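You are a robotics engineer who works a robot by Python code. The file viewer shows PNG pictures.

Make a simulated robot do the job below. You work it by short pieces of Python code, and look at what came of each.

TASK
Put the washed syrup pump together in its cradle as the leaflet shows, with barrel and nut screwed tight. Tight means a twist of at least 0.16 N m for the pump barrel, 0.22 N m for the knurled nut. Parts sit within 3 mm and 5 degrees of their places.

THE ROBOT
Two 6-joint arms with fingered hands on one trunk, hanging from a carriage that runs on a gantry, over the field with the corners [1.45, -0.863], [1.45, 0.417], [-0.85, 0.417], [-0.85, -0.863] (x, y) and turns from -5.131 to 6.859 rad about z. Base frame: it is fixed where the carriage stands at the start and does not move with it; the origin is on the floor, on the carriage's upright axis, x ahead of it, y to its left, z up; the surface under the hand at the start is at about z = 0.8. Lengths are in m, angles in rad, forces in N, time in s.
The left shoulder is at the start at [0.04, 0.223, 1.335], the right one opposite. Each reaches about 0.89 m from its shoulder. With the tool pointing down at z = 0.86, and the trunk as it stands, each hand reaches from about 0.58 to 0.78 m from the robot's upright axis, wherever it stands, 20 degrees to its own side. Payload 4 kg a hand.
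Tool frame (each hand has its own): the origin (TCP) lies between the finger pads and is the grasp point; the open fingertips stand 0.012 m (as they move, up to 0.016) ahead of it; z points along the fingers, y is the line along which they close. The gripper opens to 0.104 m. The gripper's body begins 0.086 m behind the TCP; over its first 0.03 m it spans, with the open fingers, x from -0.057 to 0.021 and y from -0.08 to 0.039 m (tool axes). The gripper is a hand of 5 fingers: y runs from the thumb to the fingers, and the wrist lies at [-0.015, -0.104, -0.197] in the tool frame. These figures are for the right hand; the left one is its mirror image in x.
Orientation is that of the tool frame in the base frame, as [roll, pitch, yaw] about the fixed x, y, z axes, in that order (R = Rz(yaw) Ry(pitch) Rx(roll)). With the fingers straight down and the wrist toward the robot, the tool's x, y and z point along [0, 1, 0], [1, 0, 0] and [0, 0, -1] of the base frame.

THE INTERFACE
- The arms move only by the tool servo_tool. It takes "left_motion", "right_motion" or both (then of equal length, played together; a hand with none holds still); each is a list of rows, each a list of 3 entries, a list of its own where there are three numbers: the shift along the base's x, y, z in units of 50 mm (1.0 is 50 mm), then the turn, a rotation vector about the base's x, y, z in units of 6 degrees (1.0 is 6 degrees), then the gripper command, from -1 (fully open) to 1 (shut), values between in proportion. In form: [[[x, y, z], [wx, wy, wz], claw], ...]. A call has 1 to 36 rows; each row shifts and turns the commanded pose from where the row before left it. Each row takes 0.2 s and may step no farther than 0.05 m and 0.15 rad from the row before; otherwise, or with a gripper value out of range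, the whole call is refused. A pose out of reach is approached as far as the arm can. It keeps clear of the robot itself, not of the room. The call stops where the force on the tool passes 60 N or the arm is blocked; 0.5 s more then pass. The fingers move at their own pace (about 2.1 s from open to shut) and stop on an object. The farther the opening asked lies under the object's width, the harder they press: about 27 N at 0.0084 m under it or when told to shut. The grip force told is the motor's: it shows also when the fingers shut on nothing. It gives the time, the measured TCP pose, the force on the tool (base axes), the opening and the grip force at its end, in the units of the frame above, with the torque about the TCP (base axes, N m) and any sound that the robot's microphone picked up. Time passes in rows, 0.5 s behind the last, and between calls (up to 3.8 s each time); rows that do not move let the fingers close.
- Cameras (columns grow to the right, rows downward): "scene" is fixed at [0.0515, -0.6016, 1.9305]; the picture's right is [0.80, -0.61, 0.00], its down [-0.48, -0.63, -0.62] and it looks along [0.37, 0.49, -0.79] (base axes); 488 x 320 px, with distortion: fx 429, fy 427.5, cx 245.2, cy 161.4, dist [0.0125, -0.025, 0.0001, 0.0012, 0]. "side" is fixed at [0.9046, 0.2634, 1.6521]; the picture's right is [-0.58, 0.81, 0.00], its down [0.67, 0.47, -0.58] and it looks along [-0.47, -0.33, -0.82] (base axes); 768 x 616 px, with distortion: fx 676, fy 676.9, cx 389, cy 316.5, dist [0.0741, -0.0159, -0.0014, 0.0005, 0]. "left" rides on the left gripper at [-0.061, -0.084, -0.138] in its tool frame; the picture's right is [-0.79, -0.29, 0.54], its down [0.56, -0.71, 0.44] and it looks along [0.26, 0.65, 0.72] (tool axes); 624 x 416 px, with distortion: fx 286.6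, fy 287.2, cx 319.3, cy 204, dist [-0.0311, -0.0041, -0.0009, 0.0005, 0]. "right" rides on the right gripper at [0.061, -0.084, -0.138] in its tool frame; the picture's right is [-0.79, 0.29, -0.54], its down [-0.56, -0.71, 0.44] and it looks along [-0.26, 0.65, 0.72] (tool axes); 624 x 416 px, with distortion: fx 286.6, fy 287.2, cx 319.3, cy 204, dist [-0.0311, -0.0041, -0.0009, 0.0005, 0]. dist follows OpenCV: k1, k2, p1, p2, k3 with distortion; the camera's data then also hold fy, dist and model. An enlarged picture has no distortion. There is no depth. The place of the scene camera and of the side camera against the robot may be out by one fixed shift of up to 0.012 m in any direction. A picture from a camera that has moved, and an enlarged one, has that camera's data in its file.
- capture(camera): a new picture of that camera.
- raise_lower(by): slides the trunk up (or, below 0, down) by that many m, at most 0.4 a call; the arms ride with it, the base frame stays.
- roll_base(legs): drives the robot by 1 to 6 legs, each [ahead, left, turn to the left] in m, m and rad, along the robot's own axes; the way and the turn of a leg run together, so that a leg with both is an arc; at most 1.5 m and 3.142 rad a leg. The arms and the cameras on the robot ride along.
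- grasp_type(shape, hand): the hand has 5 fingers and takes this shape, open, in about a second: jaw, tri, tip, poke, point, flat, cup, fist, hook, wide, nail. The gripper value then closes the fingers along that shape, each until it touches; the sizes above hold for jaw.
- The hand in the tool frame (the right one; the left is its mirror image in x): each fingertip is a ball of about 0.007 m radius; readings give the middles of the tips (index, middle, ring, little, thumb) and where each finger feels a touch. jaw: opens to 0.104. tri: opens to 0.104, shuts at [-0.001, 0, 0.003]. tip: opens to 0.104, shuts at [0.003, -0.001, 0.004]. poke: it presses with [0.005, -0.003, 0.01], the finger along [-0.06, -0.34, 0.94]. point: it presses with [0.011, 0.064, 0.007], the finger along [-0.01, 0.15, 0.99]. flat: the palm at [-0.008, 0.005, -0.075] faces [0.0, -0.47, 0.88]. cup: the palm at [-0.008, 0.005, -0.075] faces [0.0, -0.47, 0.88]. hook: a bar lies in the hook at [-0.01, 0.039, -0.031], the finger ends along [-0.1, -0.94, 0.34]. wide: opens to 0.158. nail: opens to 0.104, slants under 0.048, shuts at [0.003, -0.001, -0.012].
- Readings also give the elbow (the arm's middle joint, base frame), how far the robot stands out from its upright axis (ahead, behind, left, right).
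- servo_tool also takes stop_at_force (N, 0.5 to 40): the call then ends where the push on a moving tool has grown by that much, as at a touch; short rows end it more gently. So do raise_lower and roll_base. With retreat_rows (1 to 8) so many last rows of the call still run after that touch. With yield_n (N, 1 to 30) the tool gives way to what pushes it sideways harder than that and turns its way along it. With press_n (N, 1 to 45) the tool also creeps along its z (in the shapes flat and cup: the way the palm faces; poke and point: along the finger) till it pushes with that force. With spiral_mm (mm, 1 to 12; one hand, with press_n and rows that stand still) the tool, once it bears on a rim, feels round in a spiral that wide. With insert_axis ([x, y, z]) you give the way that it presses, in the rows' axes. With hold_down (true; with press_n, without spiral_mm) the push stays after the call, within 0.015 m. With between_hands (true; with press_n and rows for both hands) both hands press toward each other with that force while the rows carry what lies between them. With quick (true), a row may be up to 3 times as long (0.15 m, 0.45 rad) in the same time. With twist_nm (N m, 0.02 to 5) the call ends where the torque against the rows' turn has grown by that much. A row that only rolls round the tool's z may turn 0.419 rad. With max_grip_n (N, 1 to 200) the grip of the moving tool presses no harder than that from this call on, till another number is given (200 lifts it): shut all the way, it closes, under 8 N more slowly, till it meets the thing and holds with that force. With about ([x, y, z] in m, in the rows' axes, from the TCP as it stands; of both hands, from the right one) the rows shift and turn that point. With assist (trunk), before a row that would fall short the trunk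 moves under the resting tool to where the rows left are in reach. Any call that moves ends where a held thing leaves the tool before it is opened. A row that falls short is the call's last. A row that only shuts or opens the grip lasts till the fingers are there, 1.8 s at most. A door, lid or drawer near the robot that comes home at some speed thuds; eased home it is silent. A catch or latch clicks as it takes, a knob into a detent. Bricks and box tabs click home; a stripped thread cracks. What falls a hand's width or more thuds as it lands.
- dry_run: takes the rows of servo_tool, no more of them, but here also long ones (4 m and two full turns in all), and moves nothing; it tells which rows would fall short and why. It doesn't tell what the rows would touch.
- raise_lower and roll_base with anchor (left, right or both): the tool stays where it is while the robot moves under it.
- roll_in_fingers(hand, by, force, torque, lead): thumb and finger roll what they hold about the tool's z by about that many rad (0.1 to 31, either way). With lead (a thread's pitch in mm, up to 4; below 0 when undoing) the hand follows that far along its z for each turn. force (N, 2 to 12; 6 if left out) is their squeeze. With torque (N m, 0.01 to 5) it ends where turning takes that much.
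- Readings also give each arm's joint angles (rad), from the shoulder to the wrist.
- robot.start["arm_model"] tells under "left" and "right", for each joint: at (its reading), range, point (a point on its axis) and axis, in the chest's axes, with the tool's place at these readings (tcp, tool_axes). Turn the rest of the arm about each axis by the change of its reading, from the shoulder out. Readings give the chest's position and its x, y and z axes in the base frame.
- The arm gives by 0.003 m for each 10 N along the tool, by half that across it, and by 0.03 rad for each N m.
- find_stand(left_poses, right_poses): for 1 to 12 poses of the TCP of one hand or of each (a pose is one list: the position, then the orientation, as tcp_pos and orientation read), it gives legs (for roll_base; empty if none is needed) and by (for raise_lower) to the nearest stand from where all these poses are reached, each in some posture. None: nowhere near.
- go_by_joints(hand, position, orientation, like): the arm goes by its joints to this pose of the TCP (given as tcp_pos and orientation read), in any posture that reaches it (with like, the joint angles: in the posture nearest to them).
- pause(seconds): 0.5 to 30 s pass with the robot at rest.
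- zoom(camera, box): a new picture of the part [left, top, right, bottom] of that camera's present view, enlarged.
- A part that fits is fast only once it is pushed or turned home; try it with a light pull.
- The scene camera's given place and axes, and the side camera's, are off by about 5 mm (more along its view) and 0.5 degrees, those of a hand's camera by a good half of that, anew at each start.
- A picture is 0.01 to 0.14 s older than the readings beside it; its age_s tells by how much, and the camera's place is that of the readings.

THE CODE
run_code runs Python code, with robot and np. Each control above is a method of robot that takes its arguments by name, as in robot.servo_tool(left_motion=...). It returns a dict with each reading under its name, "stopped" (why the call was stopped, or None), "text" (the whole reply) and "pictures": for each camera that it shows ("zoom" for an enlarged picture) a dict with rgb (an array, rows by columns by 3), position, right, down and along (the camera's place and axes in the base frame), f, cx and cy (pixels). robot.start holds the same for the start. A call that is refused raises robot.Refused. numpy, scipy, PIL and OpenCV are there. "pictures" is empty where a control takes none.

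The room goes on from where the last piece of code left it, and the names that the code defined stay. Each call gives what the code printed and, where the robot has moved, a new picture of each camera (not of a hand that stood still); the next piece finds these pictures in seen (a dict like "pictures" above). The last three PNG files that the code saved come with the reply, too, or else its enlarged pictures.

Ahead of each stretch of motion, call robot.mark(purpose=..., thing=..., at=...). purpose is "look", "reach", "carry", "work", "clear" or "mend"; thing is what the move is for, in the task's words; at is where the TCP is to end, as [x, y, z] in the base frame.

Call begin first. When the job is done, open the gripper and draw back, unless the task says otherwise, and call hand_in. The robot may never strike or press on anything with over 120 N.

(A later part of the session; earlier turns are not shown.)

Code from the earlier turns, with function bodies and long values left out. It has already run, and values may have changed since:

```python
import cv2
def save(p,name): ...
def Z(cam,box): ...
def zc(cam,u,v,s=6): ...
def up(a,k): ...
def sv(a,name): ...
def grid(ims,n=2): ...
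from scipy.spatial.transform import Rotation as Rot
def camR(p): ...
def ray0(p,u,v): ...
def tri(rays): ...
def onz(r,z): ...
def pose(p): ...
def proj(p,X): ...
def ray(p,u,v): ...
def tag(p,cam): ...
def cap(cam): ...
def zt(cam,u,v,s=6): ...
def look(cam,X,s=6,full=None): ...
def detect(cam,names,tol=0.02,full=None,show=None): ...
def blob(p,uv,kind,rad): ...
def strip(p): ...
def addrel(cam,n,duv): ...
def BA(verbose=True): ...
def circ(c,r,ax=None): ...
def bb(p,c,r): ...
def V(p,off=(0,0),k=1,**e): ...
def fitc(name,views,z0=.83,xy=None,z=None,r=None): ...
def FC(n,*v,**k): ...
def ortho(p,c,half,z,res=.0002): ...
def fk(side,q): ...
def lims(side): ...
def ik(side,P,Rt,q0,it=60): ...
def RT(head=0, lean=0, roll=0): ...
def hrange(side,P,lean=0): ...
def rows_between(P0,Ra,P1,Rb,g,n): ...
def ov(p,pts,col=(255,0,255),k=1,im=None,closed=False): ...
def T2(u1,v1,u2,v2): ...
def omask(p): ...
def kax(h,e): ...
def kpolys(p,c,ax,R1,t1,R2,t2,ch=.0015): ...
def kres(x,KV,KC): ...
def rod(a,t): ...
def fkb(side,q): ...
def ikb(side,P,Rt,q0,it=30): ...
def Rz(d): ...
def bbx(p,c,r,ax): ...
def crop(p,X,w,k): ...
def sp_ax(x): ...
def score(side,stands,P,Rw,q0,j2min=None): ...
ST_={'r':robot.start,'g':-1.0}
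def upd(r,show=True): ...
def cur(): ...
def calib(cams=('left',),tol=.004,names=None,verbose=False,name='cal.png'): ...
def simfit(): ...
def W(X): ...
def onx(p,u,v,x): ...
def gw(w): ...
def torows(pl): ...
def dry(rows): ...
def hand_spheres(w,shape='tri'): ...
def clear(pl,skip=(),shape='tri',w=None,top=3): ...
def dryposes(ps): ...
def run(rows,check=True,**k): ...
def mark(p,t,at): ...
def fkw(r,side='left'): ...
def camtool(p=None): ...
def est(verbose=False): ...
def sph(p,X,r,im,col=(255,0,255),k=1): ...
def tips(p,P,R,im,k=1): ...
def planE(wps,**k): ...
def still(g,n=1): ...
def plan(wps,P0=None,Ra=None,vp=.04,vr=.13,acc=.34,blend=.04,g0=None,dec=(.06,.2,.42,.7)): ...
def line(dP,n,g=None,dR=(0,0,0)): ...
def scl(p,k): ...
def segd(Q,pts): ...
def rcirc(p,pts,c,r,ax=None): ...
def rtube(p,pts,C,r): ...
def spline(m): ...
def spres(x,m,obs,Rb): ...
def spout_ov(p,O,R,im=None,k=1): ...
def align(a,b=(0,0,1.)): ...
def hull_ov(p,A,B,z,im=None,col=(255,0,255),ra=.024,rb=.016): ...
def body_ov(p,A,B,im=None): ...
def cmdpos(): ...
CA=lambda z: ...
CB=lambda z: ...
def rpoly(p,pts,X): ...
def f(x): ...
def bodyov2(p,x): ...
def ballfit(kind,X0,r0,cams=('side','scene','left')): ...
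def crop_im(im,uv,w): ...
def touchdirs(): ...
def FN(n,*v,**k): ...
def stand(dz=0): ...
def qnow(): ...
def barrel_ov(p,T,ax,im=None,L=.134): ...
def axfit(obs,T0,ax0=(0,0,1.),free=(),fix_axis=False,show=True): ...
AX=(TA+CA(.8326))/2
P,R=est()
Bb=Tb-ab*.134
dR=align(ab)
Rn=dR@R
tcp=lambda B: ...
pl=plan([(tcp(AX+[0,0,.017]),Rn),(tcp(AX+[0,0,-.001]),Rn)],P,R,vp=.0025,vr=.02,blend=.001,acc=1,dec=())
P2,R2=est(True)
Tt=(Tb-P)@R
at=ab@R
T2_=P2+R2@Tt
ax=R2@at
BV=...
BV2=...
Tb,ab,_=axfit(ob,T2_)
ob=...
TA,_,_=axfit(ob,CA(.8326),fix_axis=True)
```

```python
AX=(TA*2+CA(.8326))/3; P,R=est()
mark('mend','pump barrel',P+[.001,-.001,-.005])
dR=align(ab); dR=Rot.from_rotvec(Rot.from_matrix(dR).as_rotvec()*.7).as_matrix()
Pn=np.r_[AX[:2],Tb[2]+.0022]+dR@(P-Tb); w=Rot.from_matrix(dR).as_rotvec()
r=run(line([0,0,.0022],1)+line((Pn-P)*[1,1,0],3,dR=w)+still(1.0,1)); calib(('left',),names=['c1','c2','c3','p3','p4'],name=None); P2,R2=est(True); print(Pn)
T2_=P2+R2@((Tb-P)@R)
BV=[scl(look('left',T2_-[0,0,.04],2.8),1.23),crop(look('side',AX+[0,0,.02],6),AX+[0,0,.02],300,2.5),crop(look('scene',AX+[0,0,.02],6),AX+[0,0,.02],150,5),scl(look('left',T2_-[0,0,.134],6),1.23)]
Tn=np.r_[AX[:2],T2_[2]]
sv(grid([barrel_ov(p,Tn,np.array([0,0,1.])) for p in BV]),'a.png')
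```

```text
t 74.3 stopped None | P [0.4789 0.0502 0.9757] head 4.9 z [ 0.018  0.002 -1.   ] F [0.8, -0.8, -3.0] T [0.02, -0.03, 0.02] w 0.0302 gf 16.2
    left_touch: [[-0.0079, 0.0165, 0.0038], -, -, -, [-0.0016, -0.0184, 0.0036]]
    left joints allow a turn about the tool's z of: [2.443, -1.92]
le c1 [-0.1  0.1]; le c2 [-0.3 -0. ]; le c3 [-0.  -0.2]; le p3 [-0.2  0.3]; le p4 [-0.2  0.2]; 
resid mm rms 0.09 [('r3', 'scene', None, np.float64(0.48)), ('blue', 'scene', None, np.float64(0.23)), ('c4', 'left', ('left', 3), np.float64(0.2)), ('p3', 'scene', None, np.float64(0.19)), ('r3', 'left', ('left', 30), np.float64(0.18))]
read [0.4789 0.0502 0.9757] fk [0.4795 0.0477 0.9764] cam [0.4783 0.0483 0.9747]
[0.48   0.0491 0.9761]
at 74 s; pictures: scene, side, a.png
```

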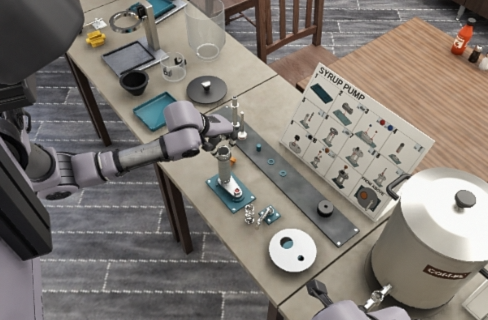

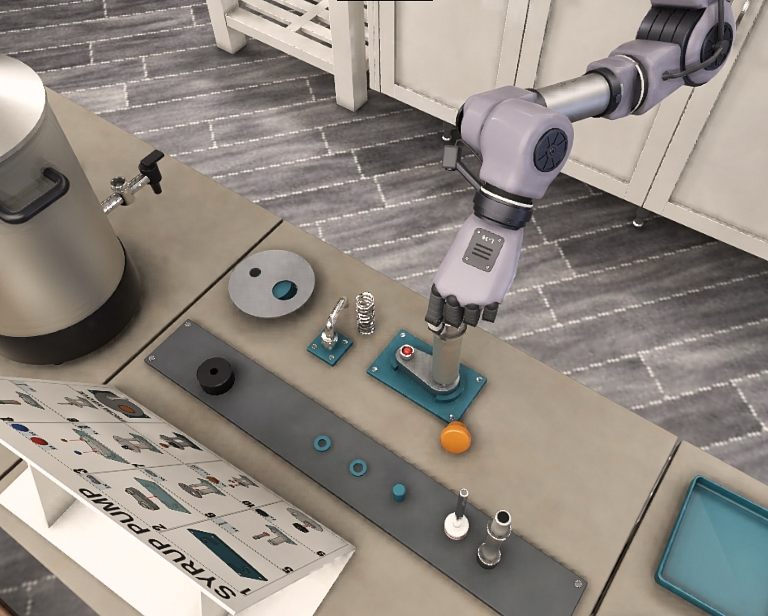

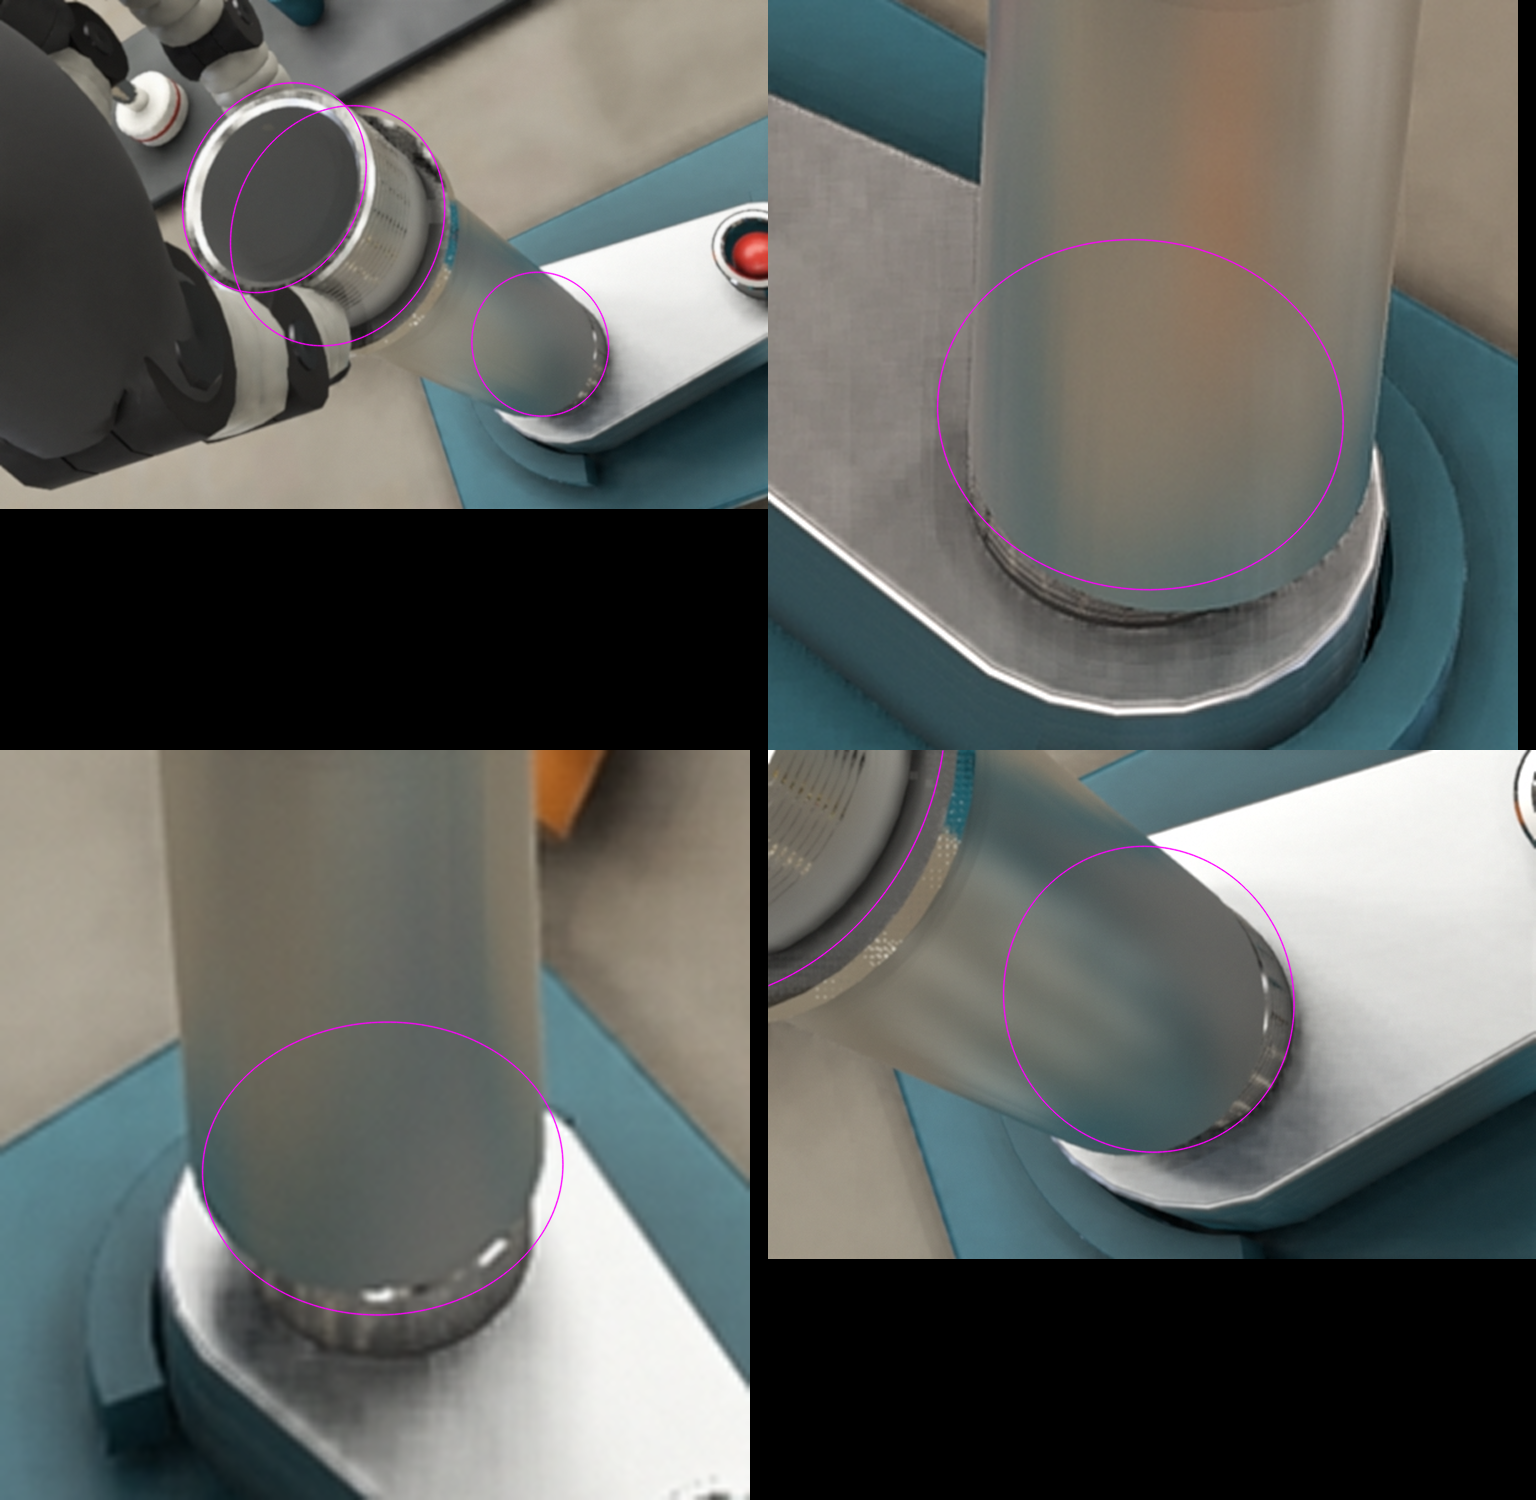

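```python
def foot(): return crop(look('side',AX+[0,0,.02],6),AX+[0,0,.012],220,2)
ims=[barrel_ov(foot(),Tn,np.array([0,0,1.]))]
for t in(.5,.75):
    r=upd(robot.pause(seconds=t)); ims.append(barrel_ov(foot(),Tn,np.array([0,0,1.])))
sv(grid(ims,3),'a.png')
```

```text
t 74.8 stopped None | P [0.479  0.0501 0.9758] head 4.9 z [ 0.018  0.002 -1.   ] F [0.3, 0.0, -2.9] T [0.01, -0.05, 0.0] w 0.0302 gf 15.6
    left_mean force: [-0.42, -0.04, -2.96]
    left_touch: [[-0.0082, 0.017, 0.0045], -, -, -, [-0.0025, -0.02, 0.0028]]
t 75.6 stopped None | P [0.479  0.0501 0.9758] head 4.9 z [ 0.018  0.002 -1.   ] F [-0.4, -0.2, -3.5] T [0.04, 0.02, -0.02] w 0.0302 gf 16.5
    left_mean force: [-0.09, -0.41, -2.71]
    left_touch: [[-0.0083, 0.0179, 0.0036], -, -, -, [-0.0015, -0.0195, 0.0035]]
at 76 s; pictures: scene, side, a.png
```

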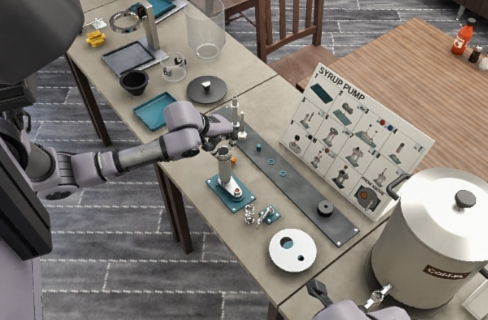

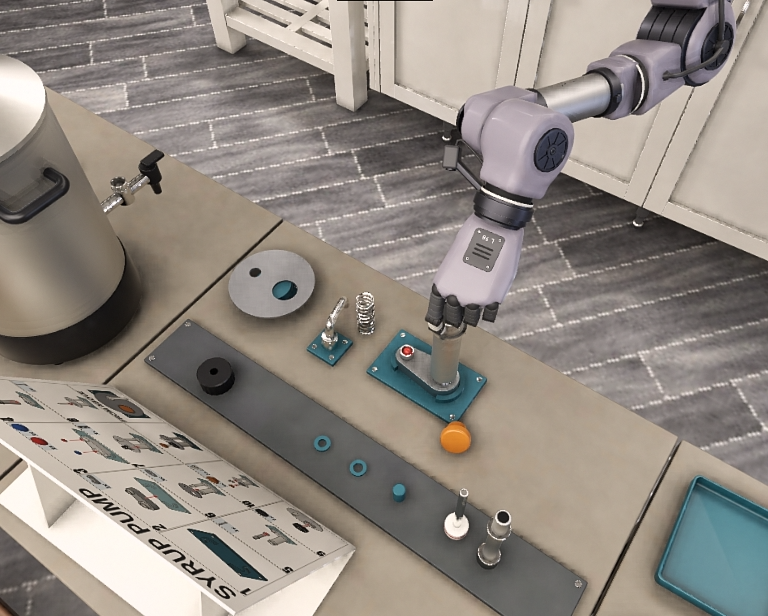

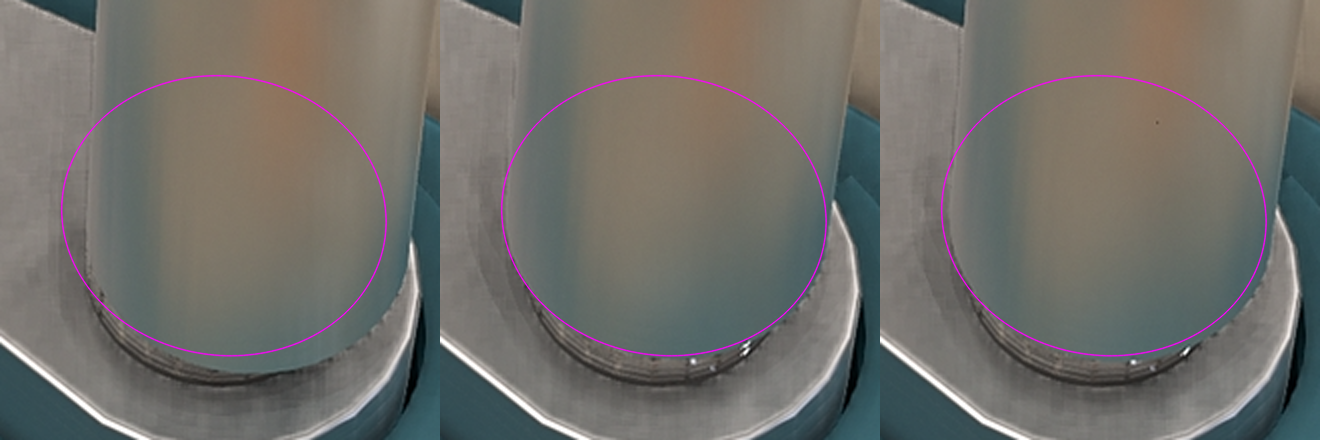

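```python
ims=[]
for t in(1.5,.75):
    r=upd(robot.pause(seconds=t),False); ims+=[barrel_ov(foot(),Tn,np.array([0,0,1.])),barrel_ov(crop(look('scene',AX+[0,0,.02],6),AX+[0,0,.012],110,4),Tn,np.array([0,0,1.])),barrel_ov(look('left',Tn-[0,0,.134],6),Tn,np.array([0,0,1.]))]
sv(grid(ims,3),'a.png')
```

```text
at 78 s; pictures: scene, side, a.png
```

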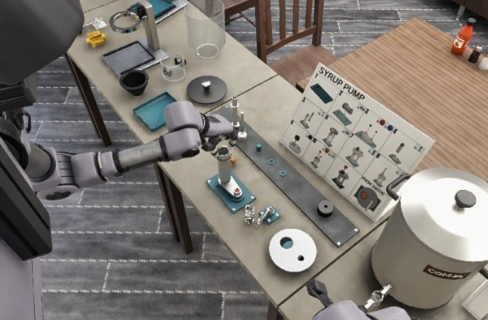

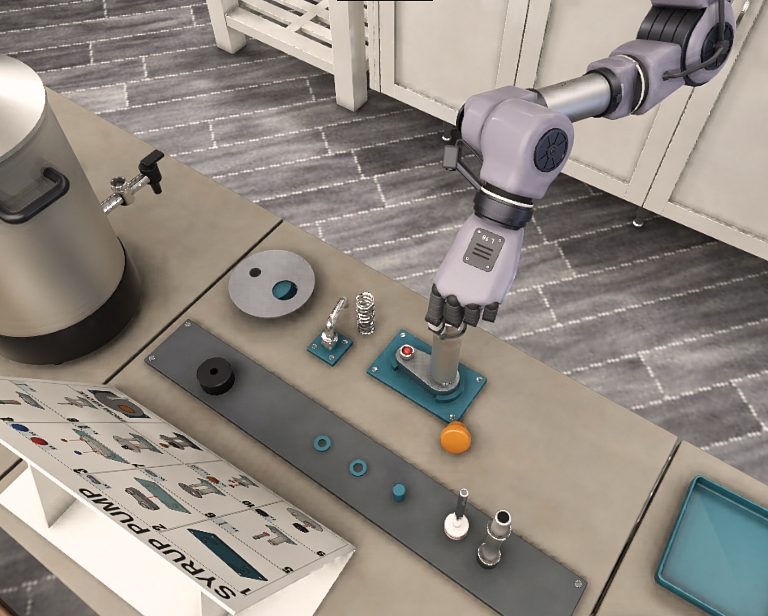

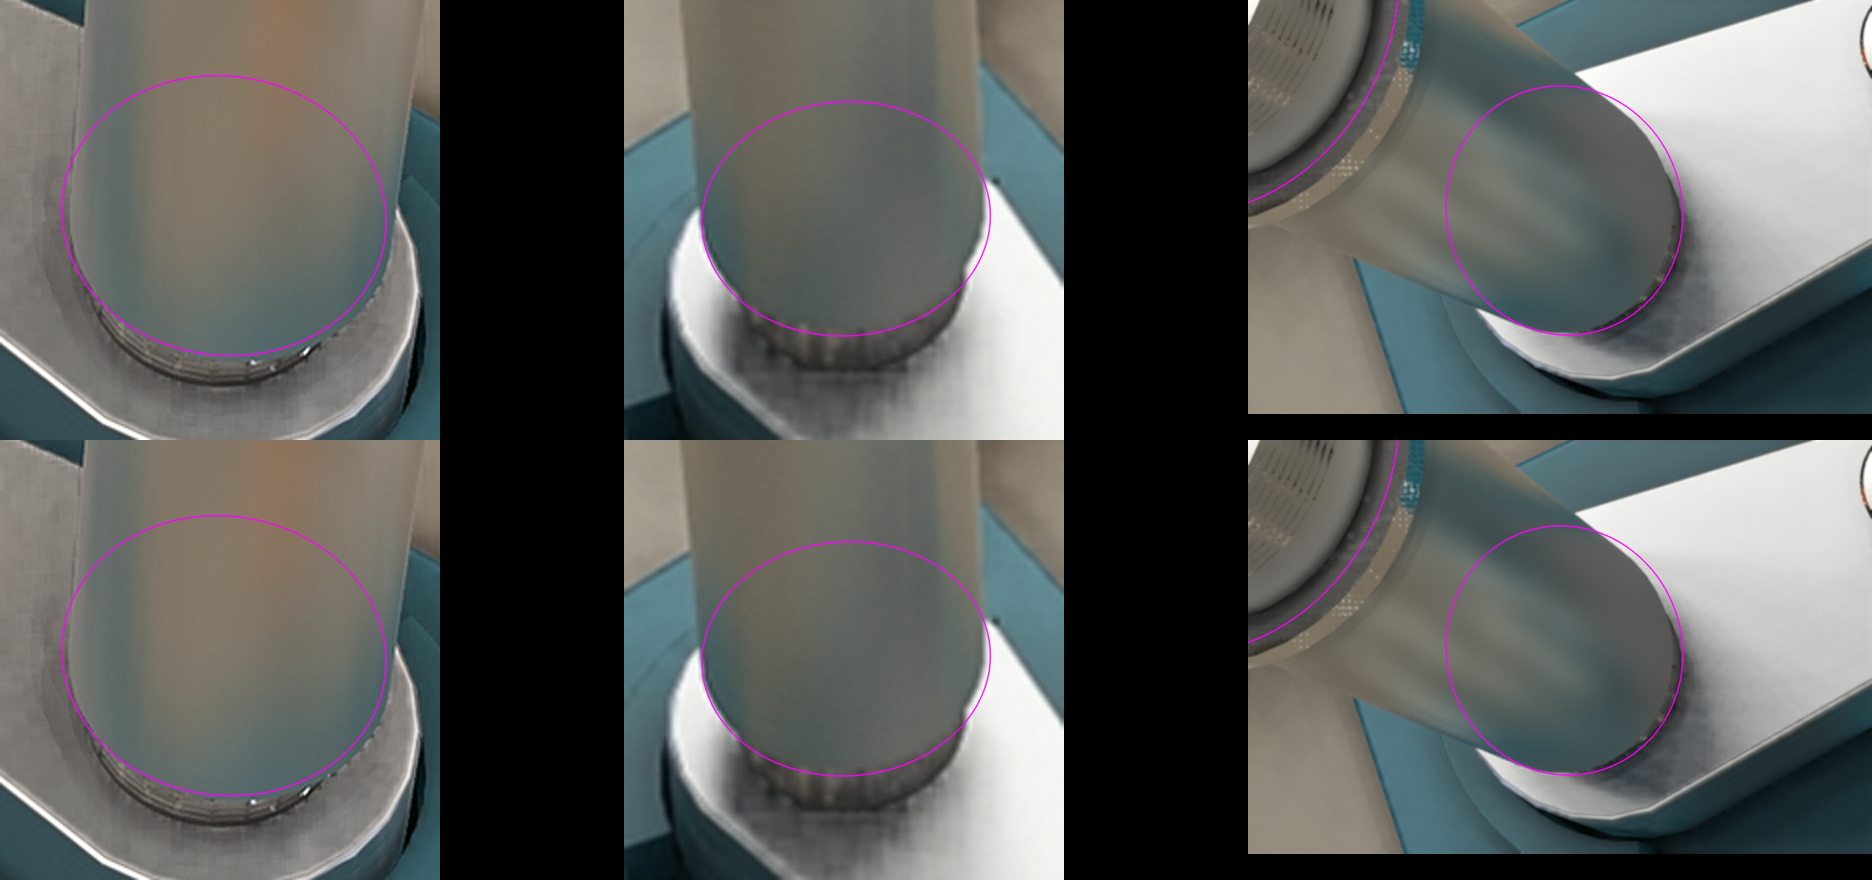

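```python
mark('carry','pump barrel',P2-[0,0,.008])
r=run(line([.0001,-.0008,-.0006],3)+line([0,0,-.012],10),stop_at_force=3.5); touchdirs(); calib(('left',),names=['c1','c2','c3','p3','p4'],name=None); P3,R3=est(True)
T3=P3+R3@R2.T@(T2_-P2); Tn=np.r_[AX[:2],T3[2]]; print('foot height',(T3[2]-.134-AX[2])*1000,'top off',(T3-Tn)*1000)
def footviews(Tn):
    z=np.array([0,0,1.]); return [barrel_ov(foot(),Tn,z),barrel_ov(crop(look('scene',AX+[0,0,.02],6),AX+[0,0,.012],110,4),Tn,z),barrel_ov(look('left',Tn-[0,0,.134],6),Tn,z),barrel_ov(look('left',Tn-[0,0,.01],4),Tn,z),barrel_ov(crop(look('scene',Tn,6),Tn-[0,0,.01],146,3),Tn,z),barrel_ov(crop(look('side',Tn,6),Tn-[0,0,.02],294,1.5),Tn,z)]
sv(grid(footviews(Tn),3),'a.png')
```

```text
t 81.1 stopped stopped in row 13 (left hand): the force on the tool changed by as much as was asked; the commanded pose now lies on the row's line, as far along as the tool got | P [0.4785 0.0484 0.9673] head 4.9 z [ 0.018  0.002 -1.   ] F [0.3, 1.0, -2.0] T [-0.03, 0.02, 0.07] w 0.0302 gf 16.6
    left_touch: [[-0.0075, 0.0169, 0.0044], -, -, -, [-0.0014, -0.0186, 0.0035]]
    left joints allow a turn about the tool's z of: [2.443, -2.094]
    stopped in row 13 (left hand): the force on the tool changed by as much as was asked; the commanded pose now lies on the row's line, as far along as the tool got
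0 touch [-7.5 16.9  4.4] offset [-0.9 -4.8  0.1] down deg 1.0
4 touch [ -1.4 -18.6   3.5] offset [-2.5  5.1 -0.1] down deg -1.0
le c1 [-1.1 -0. ]; le c2 [-1.3 -0.2]; le c3 [-1.  -0.5]; le p3 [-1.4  0.1]; le p4 [-1.3  0.1]; 
resid mm rms 0.09 [('r3', 'scene', None, np.float64(0.47)), ('blue', 'scene', None, np.float64(0.24)), ('c4', 'left', ('left', 3), np.float64(0.21)), ('p3', 'scene', None, np.float64(0.19)), ('c4', 'left', ('left', 15), np.float64(0.18))]
read [0.4785 0.0484 0.9673] fk [0.4796 0.0477 0.9672] cam [0.4793 0.0481 0.9665]
foot height 5.358236267964389 top off [-0.7261 -0.9307  0.    ]
at 81 s; pictures: scene, left, side, a.png
```

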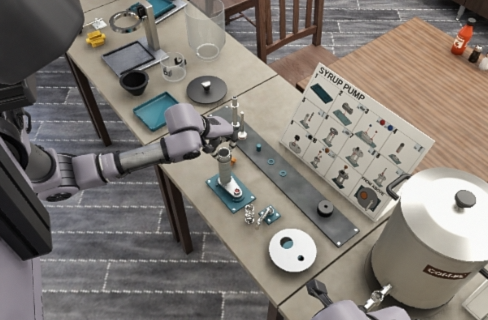

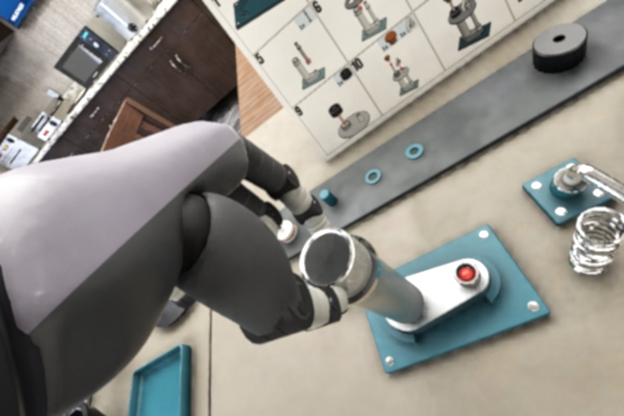

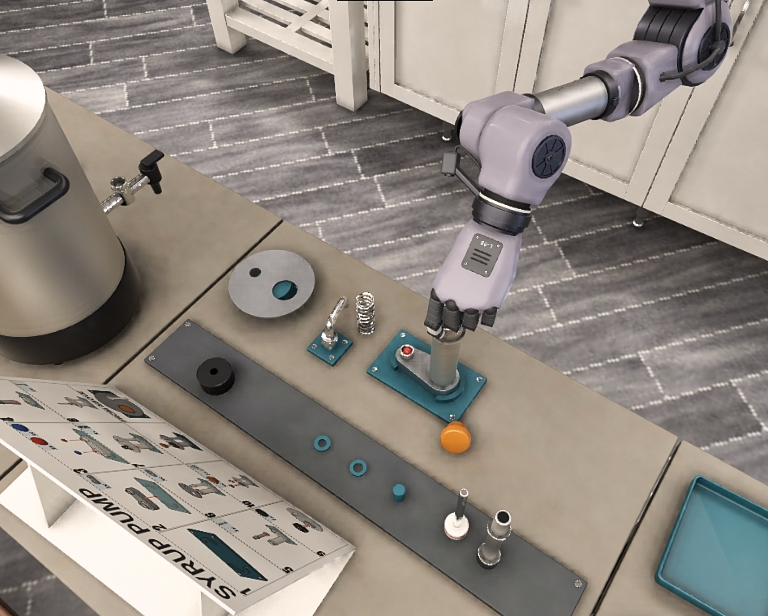

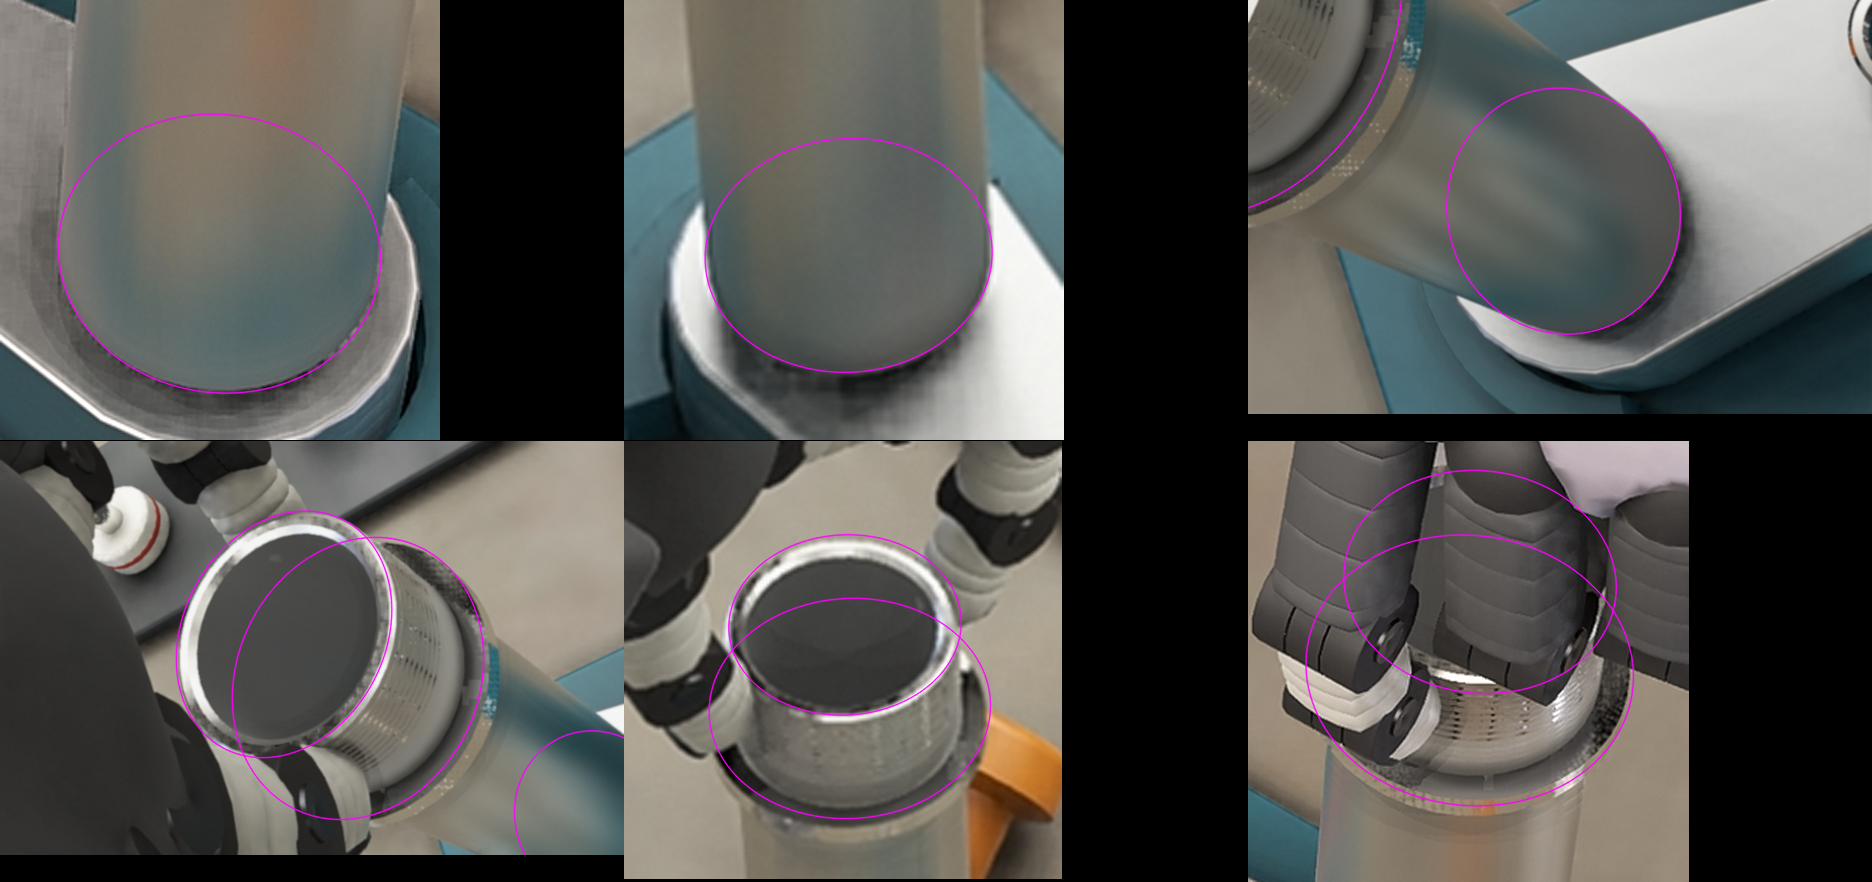

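```python
def autocirc(p,c,r,ax=None,w=1.2,n=60,sel=None,sign=0):
    """edge points near a projected circle (strongest step along the normal)"""
    X=circ(c,r,ax)[::180//n]; Q=proj(p,X); t=np.roll(Q,-1,0)-np.roll(Q,1,0); N=np.c_[t[:,1],-t[:,0]]; N/=np.linalg.norm(N,axis=1,keepdims=True)
    N*=np.sign(((Q-Q.mean(0))*N).sum(1))[:,None]
    o,R=pose(p); pxmm=p['f']/((np.array(c)-o)@R[:,2])/1000; s=np.arange(-w*pxmm,w*pxmm,.25)
    g=cv2.GaussianBlur(np.asarray(p['rgb']).astype(np.float32).mean(2),(0,0),1.0); out=[]
    for q,nn,Xi in zip(Q,N,X):
        if sel is not None and not sel(Xi-np.array(c),nn): continue
        pts=(q+s[:,None]*nn).astype(np.float32)
        if pts.min()<1 or pts[:,0].max()>g.shape[1]-2 or pts[:,1].max()>g.shape[0]-2: continue
        v=np.gradient(cv2.remap(g,pts[None,:,0],pts[None,:,1],cv2.INTER_LINEAR)[0]); v=np.abs(v) if sign==0 else v*sign; k=np.argmax(v)
        if 0<k<len(s)-1: out.append(q+s[k]*nn)
    return np.array(out)
def bartop(T0,cams=('scene','left')):
    T=np.array(T0)
    ps=[look(c,T,6 if c!='left' else 4) for c in cams]
    for w in(2.5,1.2,.8):
        ob=[(p,(0,0),(0,.0154),autocirc(p,T,.0154,w=w,sign=1)) for p in ps]; ob=[o for o in ob if len(o[3])>5]
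        T,_,_=axfit(ob,T,fix_axis=True,show=(w==.8))
    return T
T0=bartop(Tn); print('gap',(T0[2]-.134-AX[2])*1000)
mark('work','pump barrel',P3-[0,0,.005])
r=upd(robot.roll_in_fingers(hand='left',by=6.3,force=8,torque=0.21,lead=2.0))
calib(('left',),names=['c1','c2','c3','p3','p4'],name=None); P,R=est(True)
T1=bartop(T0-[0,0,.002]); print('gap',(T1[2]-.134-AX[2])*1000); sv(grid(footviews(np.r_[AX[:2],T1[2]]),3),'a.png')
```

```text
top [0.4794 0.0429 0.9711] axis deg [ 0. -0.] {} rms 0.21
   [('sc', -0.11, 0.26), ('le', 0.05, 0.13)]
gap 4.9030569668542245
t 110.8 stopped None | P [0.4781 0.0444 0.9669] head 3.8 z [ 0.032  0.006 -0.999] F [0.7, 0.7, -0.2] T [-0.02, 0.01, 0.0] w 0.0423 gf 0.0
    left_mean force: [0.54, 0.42, 0.26]
    fingers rolled: 6.301
    strokes: 4
le c1 [0.1 0.7]; le c2 [-0.   0.6]; le c3 [0.1 0.6]; le p3 [-0.   0.8]; le p4 [0.1 0.7]; 
resid mm rms 0.09 [('r3', 'scene', None, np.float64(0.48)), ('blue', 'scene', None, np.float64(0.24)), ('c4', 'left', ('left', 3), np.float64(0.22)), ('p3', 'scene', None, np.float64(0.19)), ('c4', 'left', ('left', 15), np.float64(0.18))]
read [0.4781 0.0444 0.9669] fk [0.4784 0.0439 0.9683] cam [0.4778 0.0444 0.967 ]
top [0.4797 0.043  0.9698] axis deg [ 0. -0.] {} rms 0.23
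   [('sc', -0.07, 0.28), ('le', 0.02, 0.18)]
gap 3.5960503671786936
at 111 s; pictures: scene, left, side, a.png
```

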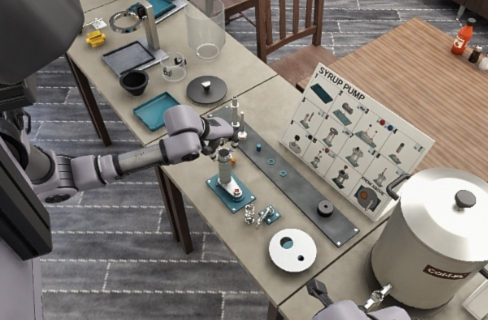

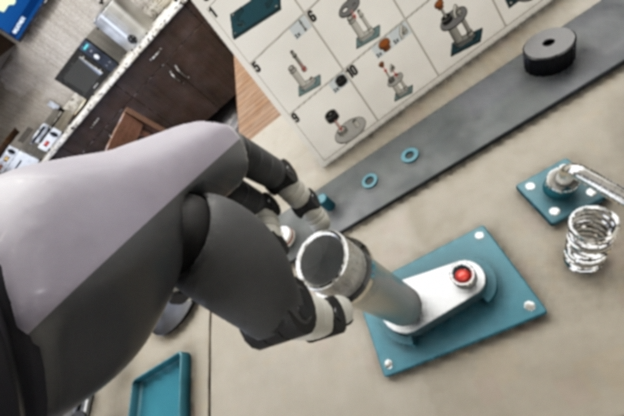

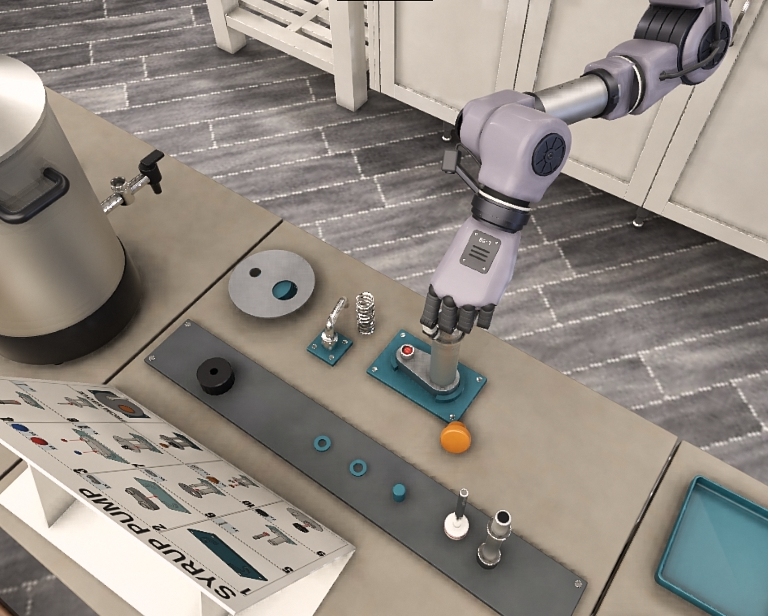

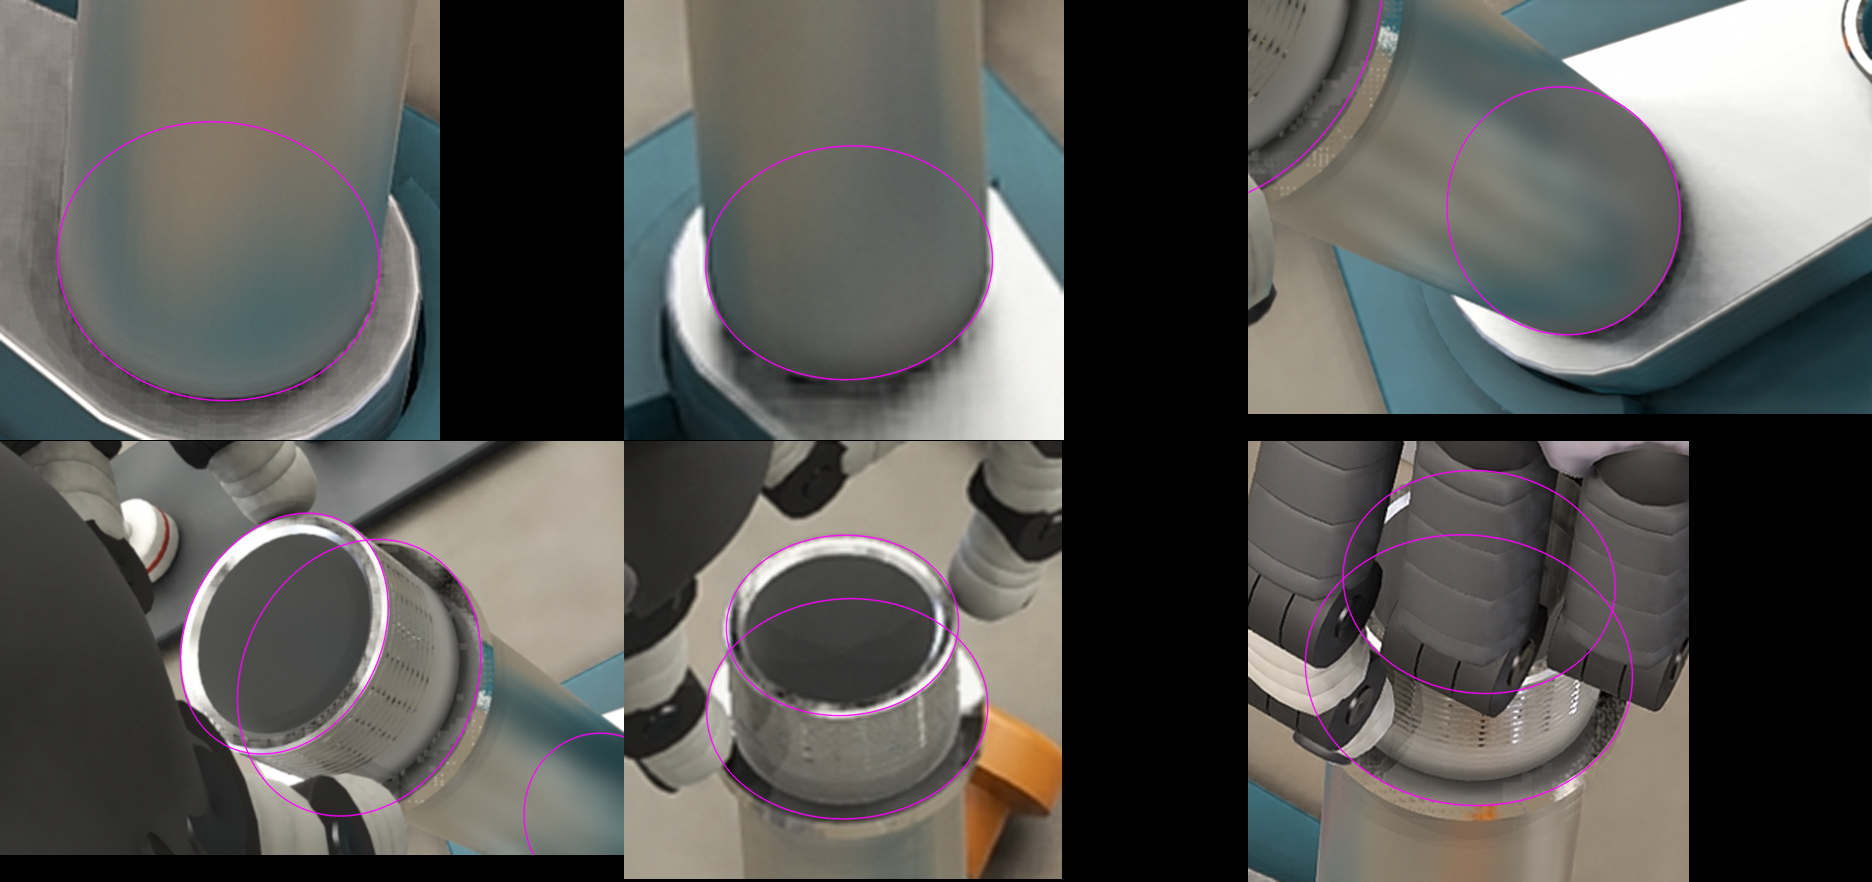

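```python
print('cmd',cmdpos(),ST_['r']['left_fingertips'])
ST_['g']=gw(.0423)
r=run(line([0,0,-.003],1))
r=upd(robot.roll_in_fingers(hand='left',by=22,force=8,torque=0.21,lead=1.5))
calib(('left',),names=['c1','c2','c3','p3','p4'],name=None); P,R=est(True)
T1=bartop(T1-[0,0,.003]); print('gap',(T1[2]-.134-AX[2])*1000); sv(grid(footviews(np.r_[AX[:2],T1[2]]),3),'a.png')
```

```text
cmd [0.4776 0.0446 0.9681] [[-0.0082, 0.0276, 0.0041], [0.0094, -0.0037, -0.0475], [0.026, -0.0062, -0.0555], [0.0424, -0.0092, -0.0613], [-0.0003, -0.0287, 0.0031]]
t 111.3 stopped None | P [0.4781 0.0449 0.9641] head 3.8 z [ 0.032  0.006 -0.999] F [0.0, 0.3, -0.1] T [0.02, -0.02, -0.04] w 0.0423 gf 0.0
    left joints allow a turn about the tool's z of: [2.443, -2.094]
t 193.8 stopped it turns too hard, or the strokes slip, at about 0.19 N m | P [0.4756 0.0409 0.9661] head -26.4 z [ 0.055  0.028 -0.998] F [-0.1, 0.0, -0.5] T [0.0, 0.03, -0.03] w 0.04 gf 0.2
    left_mean force: [-0.51, -0.51, 0.31]
    left_touch: [[-0.002, 0.0272, 0.0052], -, -, -, -]
    fingers rolled: 15.341
    strokes: 9
    stopped: it turns too hard, or the strokes slip, at about 0.19 N m
le c1 [-0.2  0.1]; le c2 [-0.5 -0. ]; le c3 [-0.3 -0.4]; le p3 [-0.3  0.1]; le p4 [-0.3  0.1]; 
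resid mm rms 0.09 [('r3', 'scene', None, np.float64(0.48)), ('blue', 'scene', None, np.float64(0.24)), ('c4', 'left', ('left', 3), np.float64(0.23)), ('p3', 'scene', None, np.float64(0.2)), ('c4', 'left', ('left', 15), np.float64(0.18))]
read [0.4756 0.0409 0.9661] fk [0.4771 0.0406 0.9671] cam [0.4762 0.0414 0.9653]
top [0.4812 0.043  0.9669] axis deg [0. 0.] {} rms 0.39
   [('sc', -0.06, 0.37), ('le', -0.07, 0.41)]
gap 0.750689813882266
at 194 s; pictures: scene, left, side, a.png
```

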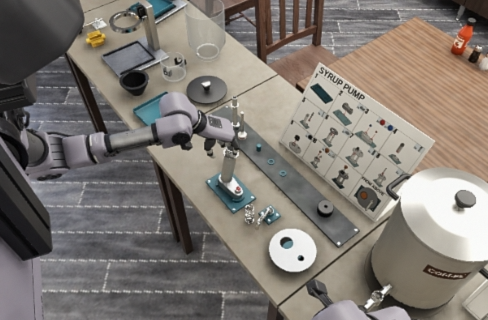

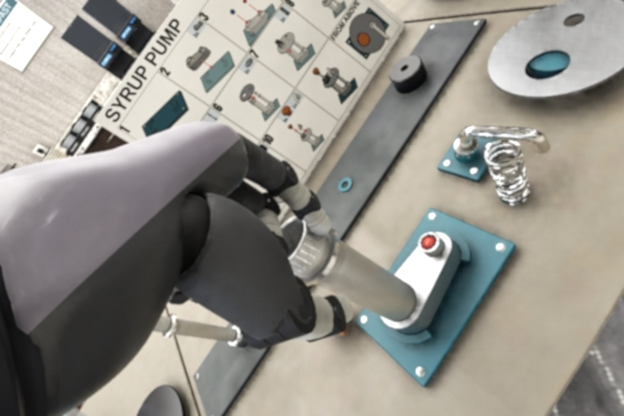

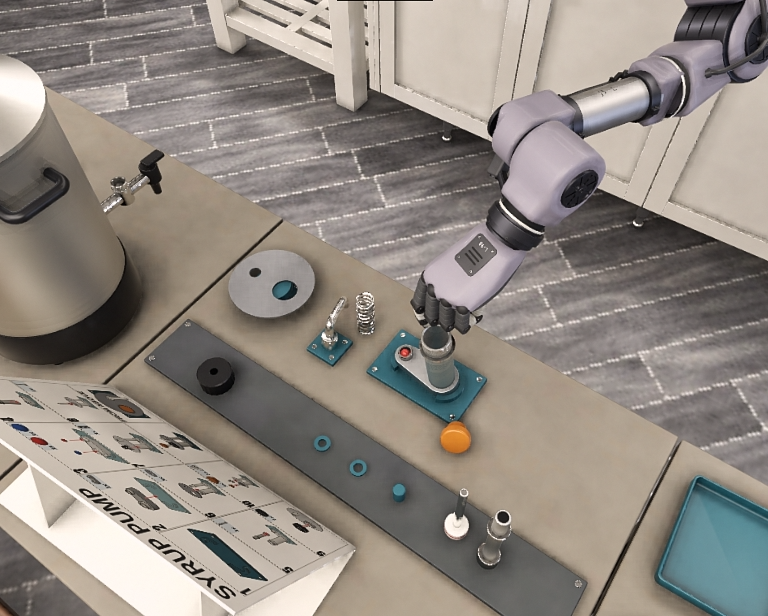

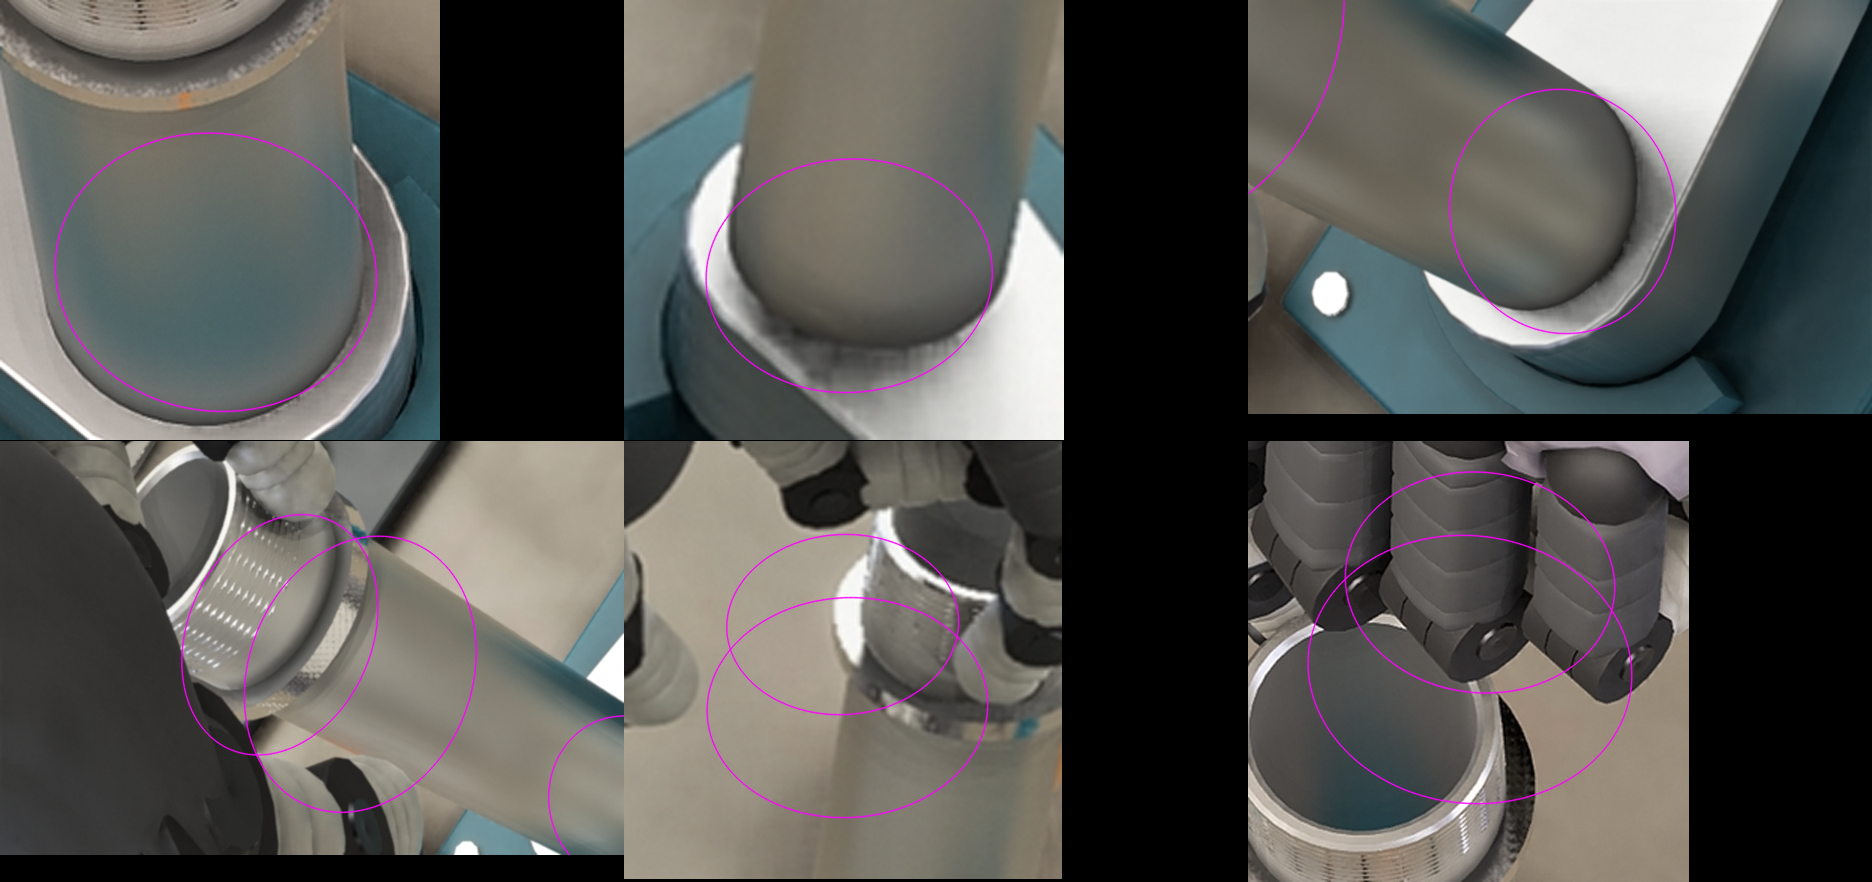

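```python
print(ST_['r']['text'])
P,R=est()
MV=[look('side',AX+[.01,-.015,.06],5),scl(look('scene',AX+[.01,-.01,.07],5),1.57),scl(look('left',AX+[.01,0,.125],3),1.23),scl(look('left',AX+[0,-.02,0],3),1.23)]
sv(grid([tips(p,P,R,None) for p in MV]),'a.png')
```

```text
clock: 193.8
left_tcp_pos: [0.4756, 0.0409, 0.9661]
left_orientation: [3.105, -0.049, 1.111]
left_force: [-0.1, 0.0, -0.5]
left_mean force: [-0.51, -0.51, 0.31]
left_torque: [0.0, 0.03, -0.03]
left_width: 0.04
left_finger_force: 0.2
left_shape: tip
left_fingertips: [[-0.0079, 0.0263, 0.0046], [0.0094, -0.0037, -0.0475], [0.026, -0.0062, -0.0555], [0.0424, -0.0092, -0.0613], [-0.0003, -0.0287, 0.0031]]
left_touch: [[-0.002, 0.0272, 0.0052], -, -, -, -]
left_joint angles: [-0.093, 0.518, 0.0, 1.791, 0.497, -0.984, -0.042]
left_elbow: [0.0627, 0.1548, 1.1538]
right_tcp_pos: [0.3395, -0.5801, 1.1931]
right_orientation: [3.14, -0.006, 1.247]
right_force: [-0.8, 0.2, -0.2]
right_mean force: [0.0, 0.19, -0.07]
right_torque: [-0.01, 0.01, 0.05]
right_width: 0.1038
right_finger_force: 0.0
right_shape: jaw
right_fingertips: [[0.0106, 0.0585, 0.0026], [-0.0099, 0.059, 0.0036], [-0.0315, 0.0583, -0.0001], [-0.0549, 0.0545, -0.0176], [-0.0004, -0.0591, 0.0016]]
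right_joint angles: [0.471, 0.297, 0.0, 1.993, -2.84, 1.798, -3.009]
right_elbow: [0.0042, -0.5808, 1.1733]
trunk travel left (down, up): [-0.788, 0.012]
robot x, y, heading: [-0.1018, -0.2071, -0.319]
stands out: [0.61, 0.094, 0.476, 0.386]
chest position: [-0.0984, -0.2069, 1.4557]
chest axes: [[0.9495, -0.3138, 0.0], [0.3138, 0.9495, -0.0001], [0.0, 0.0001, 1.0]]
fingers rolled: 15.341
strokes: 9
stopped: it turns too hard, or the strokes slip, at about 0.19 N m
at 194 s; pictures: a.png
```

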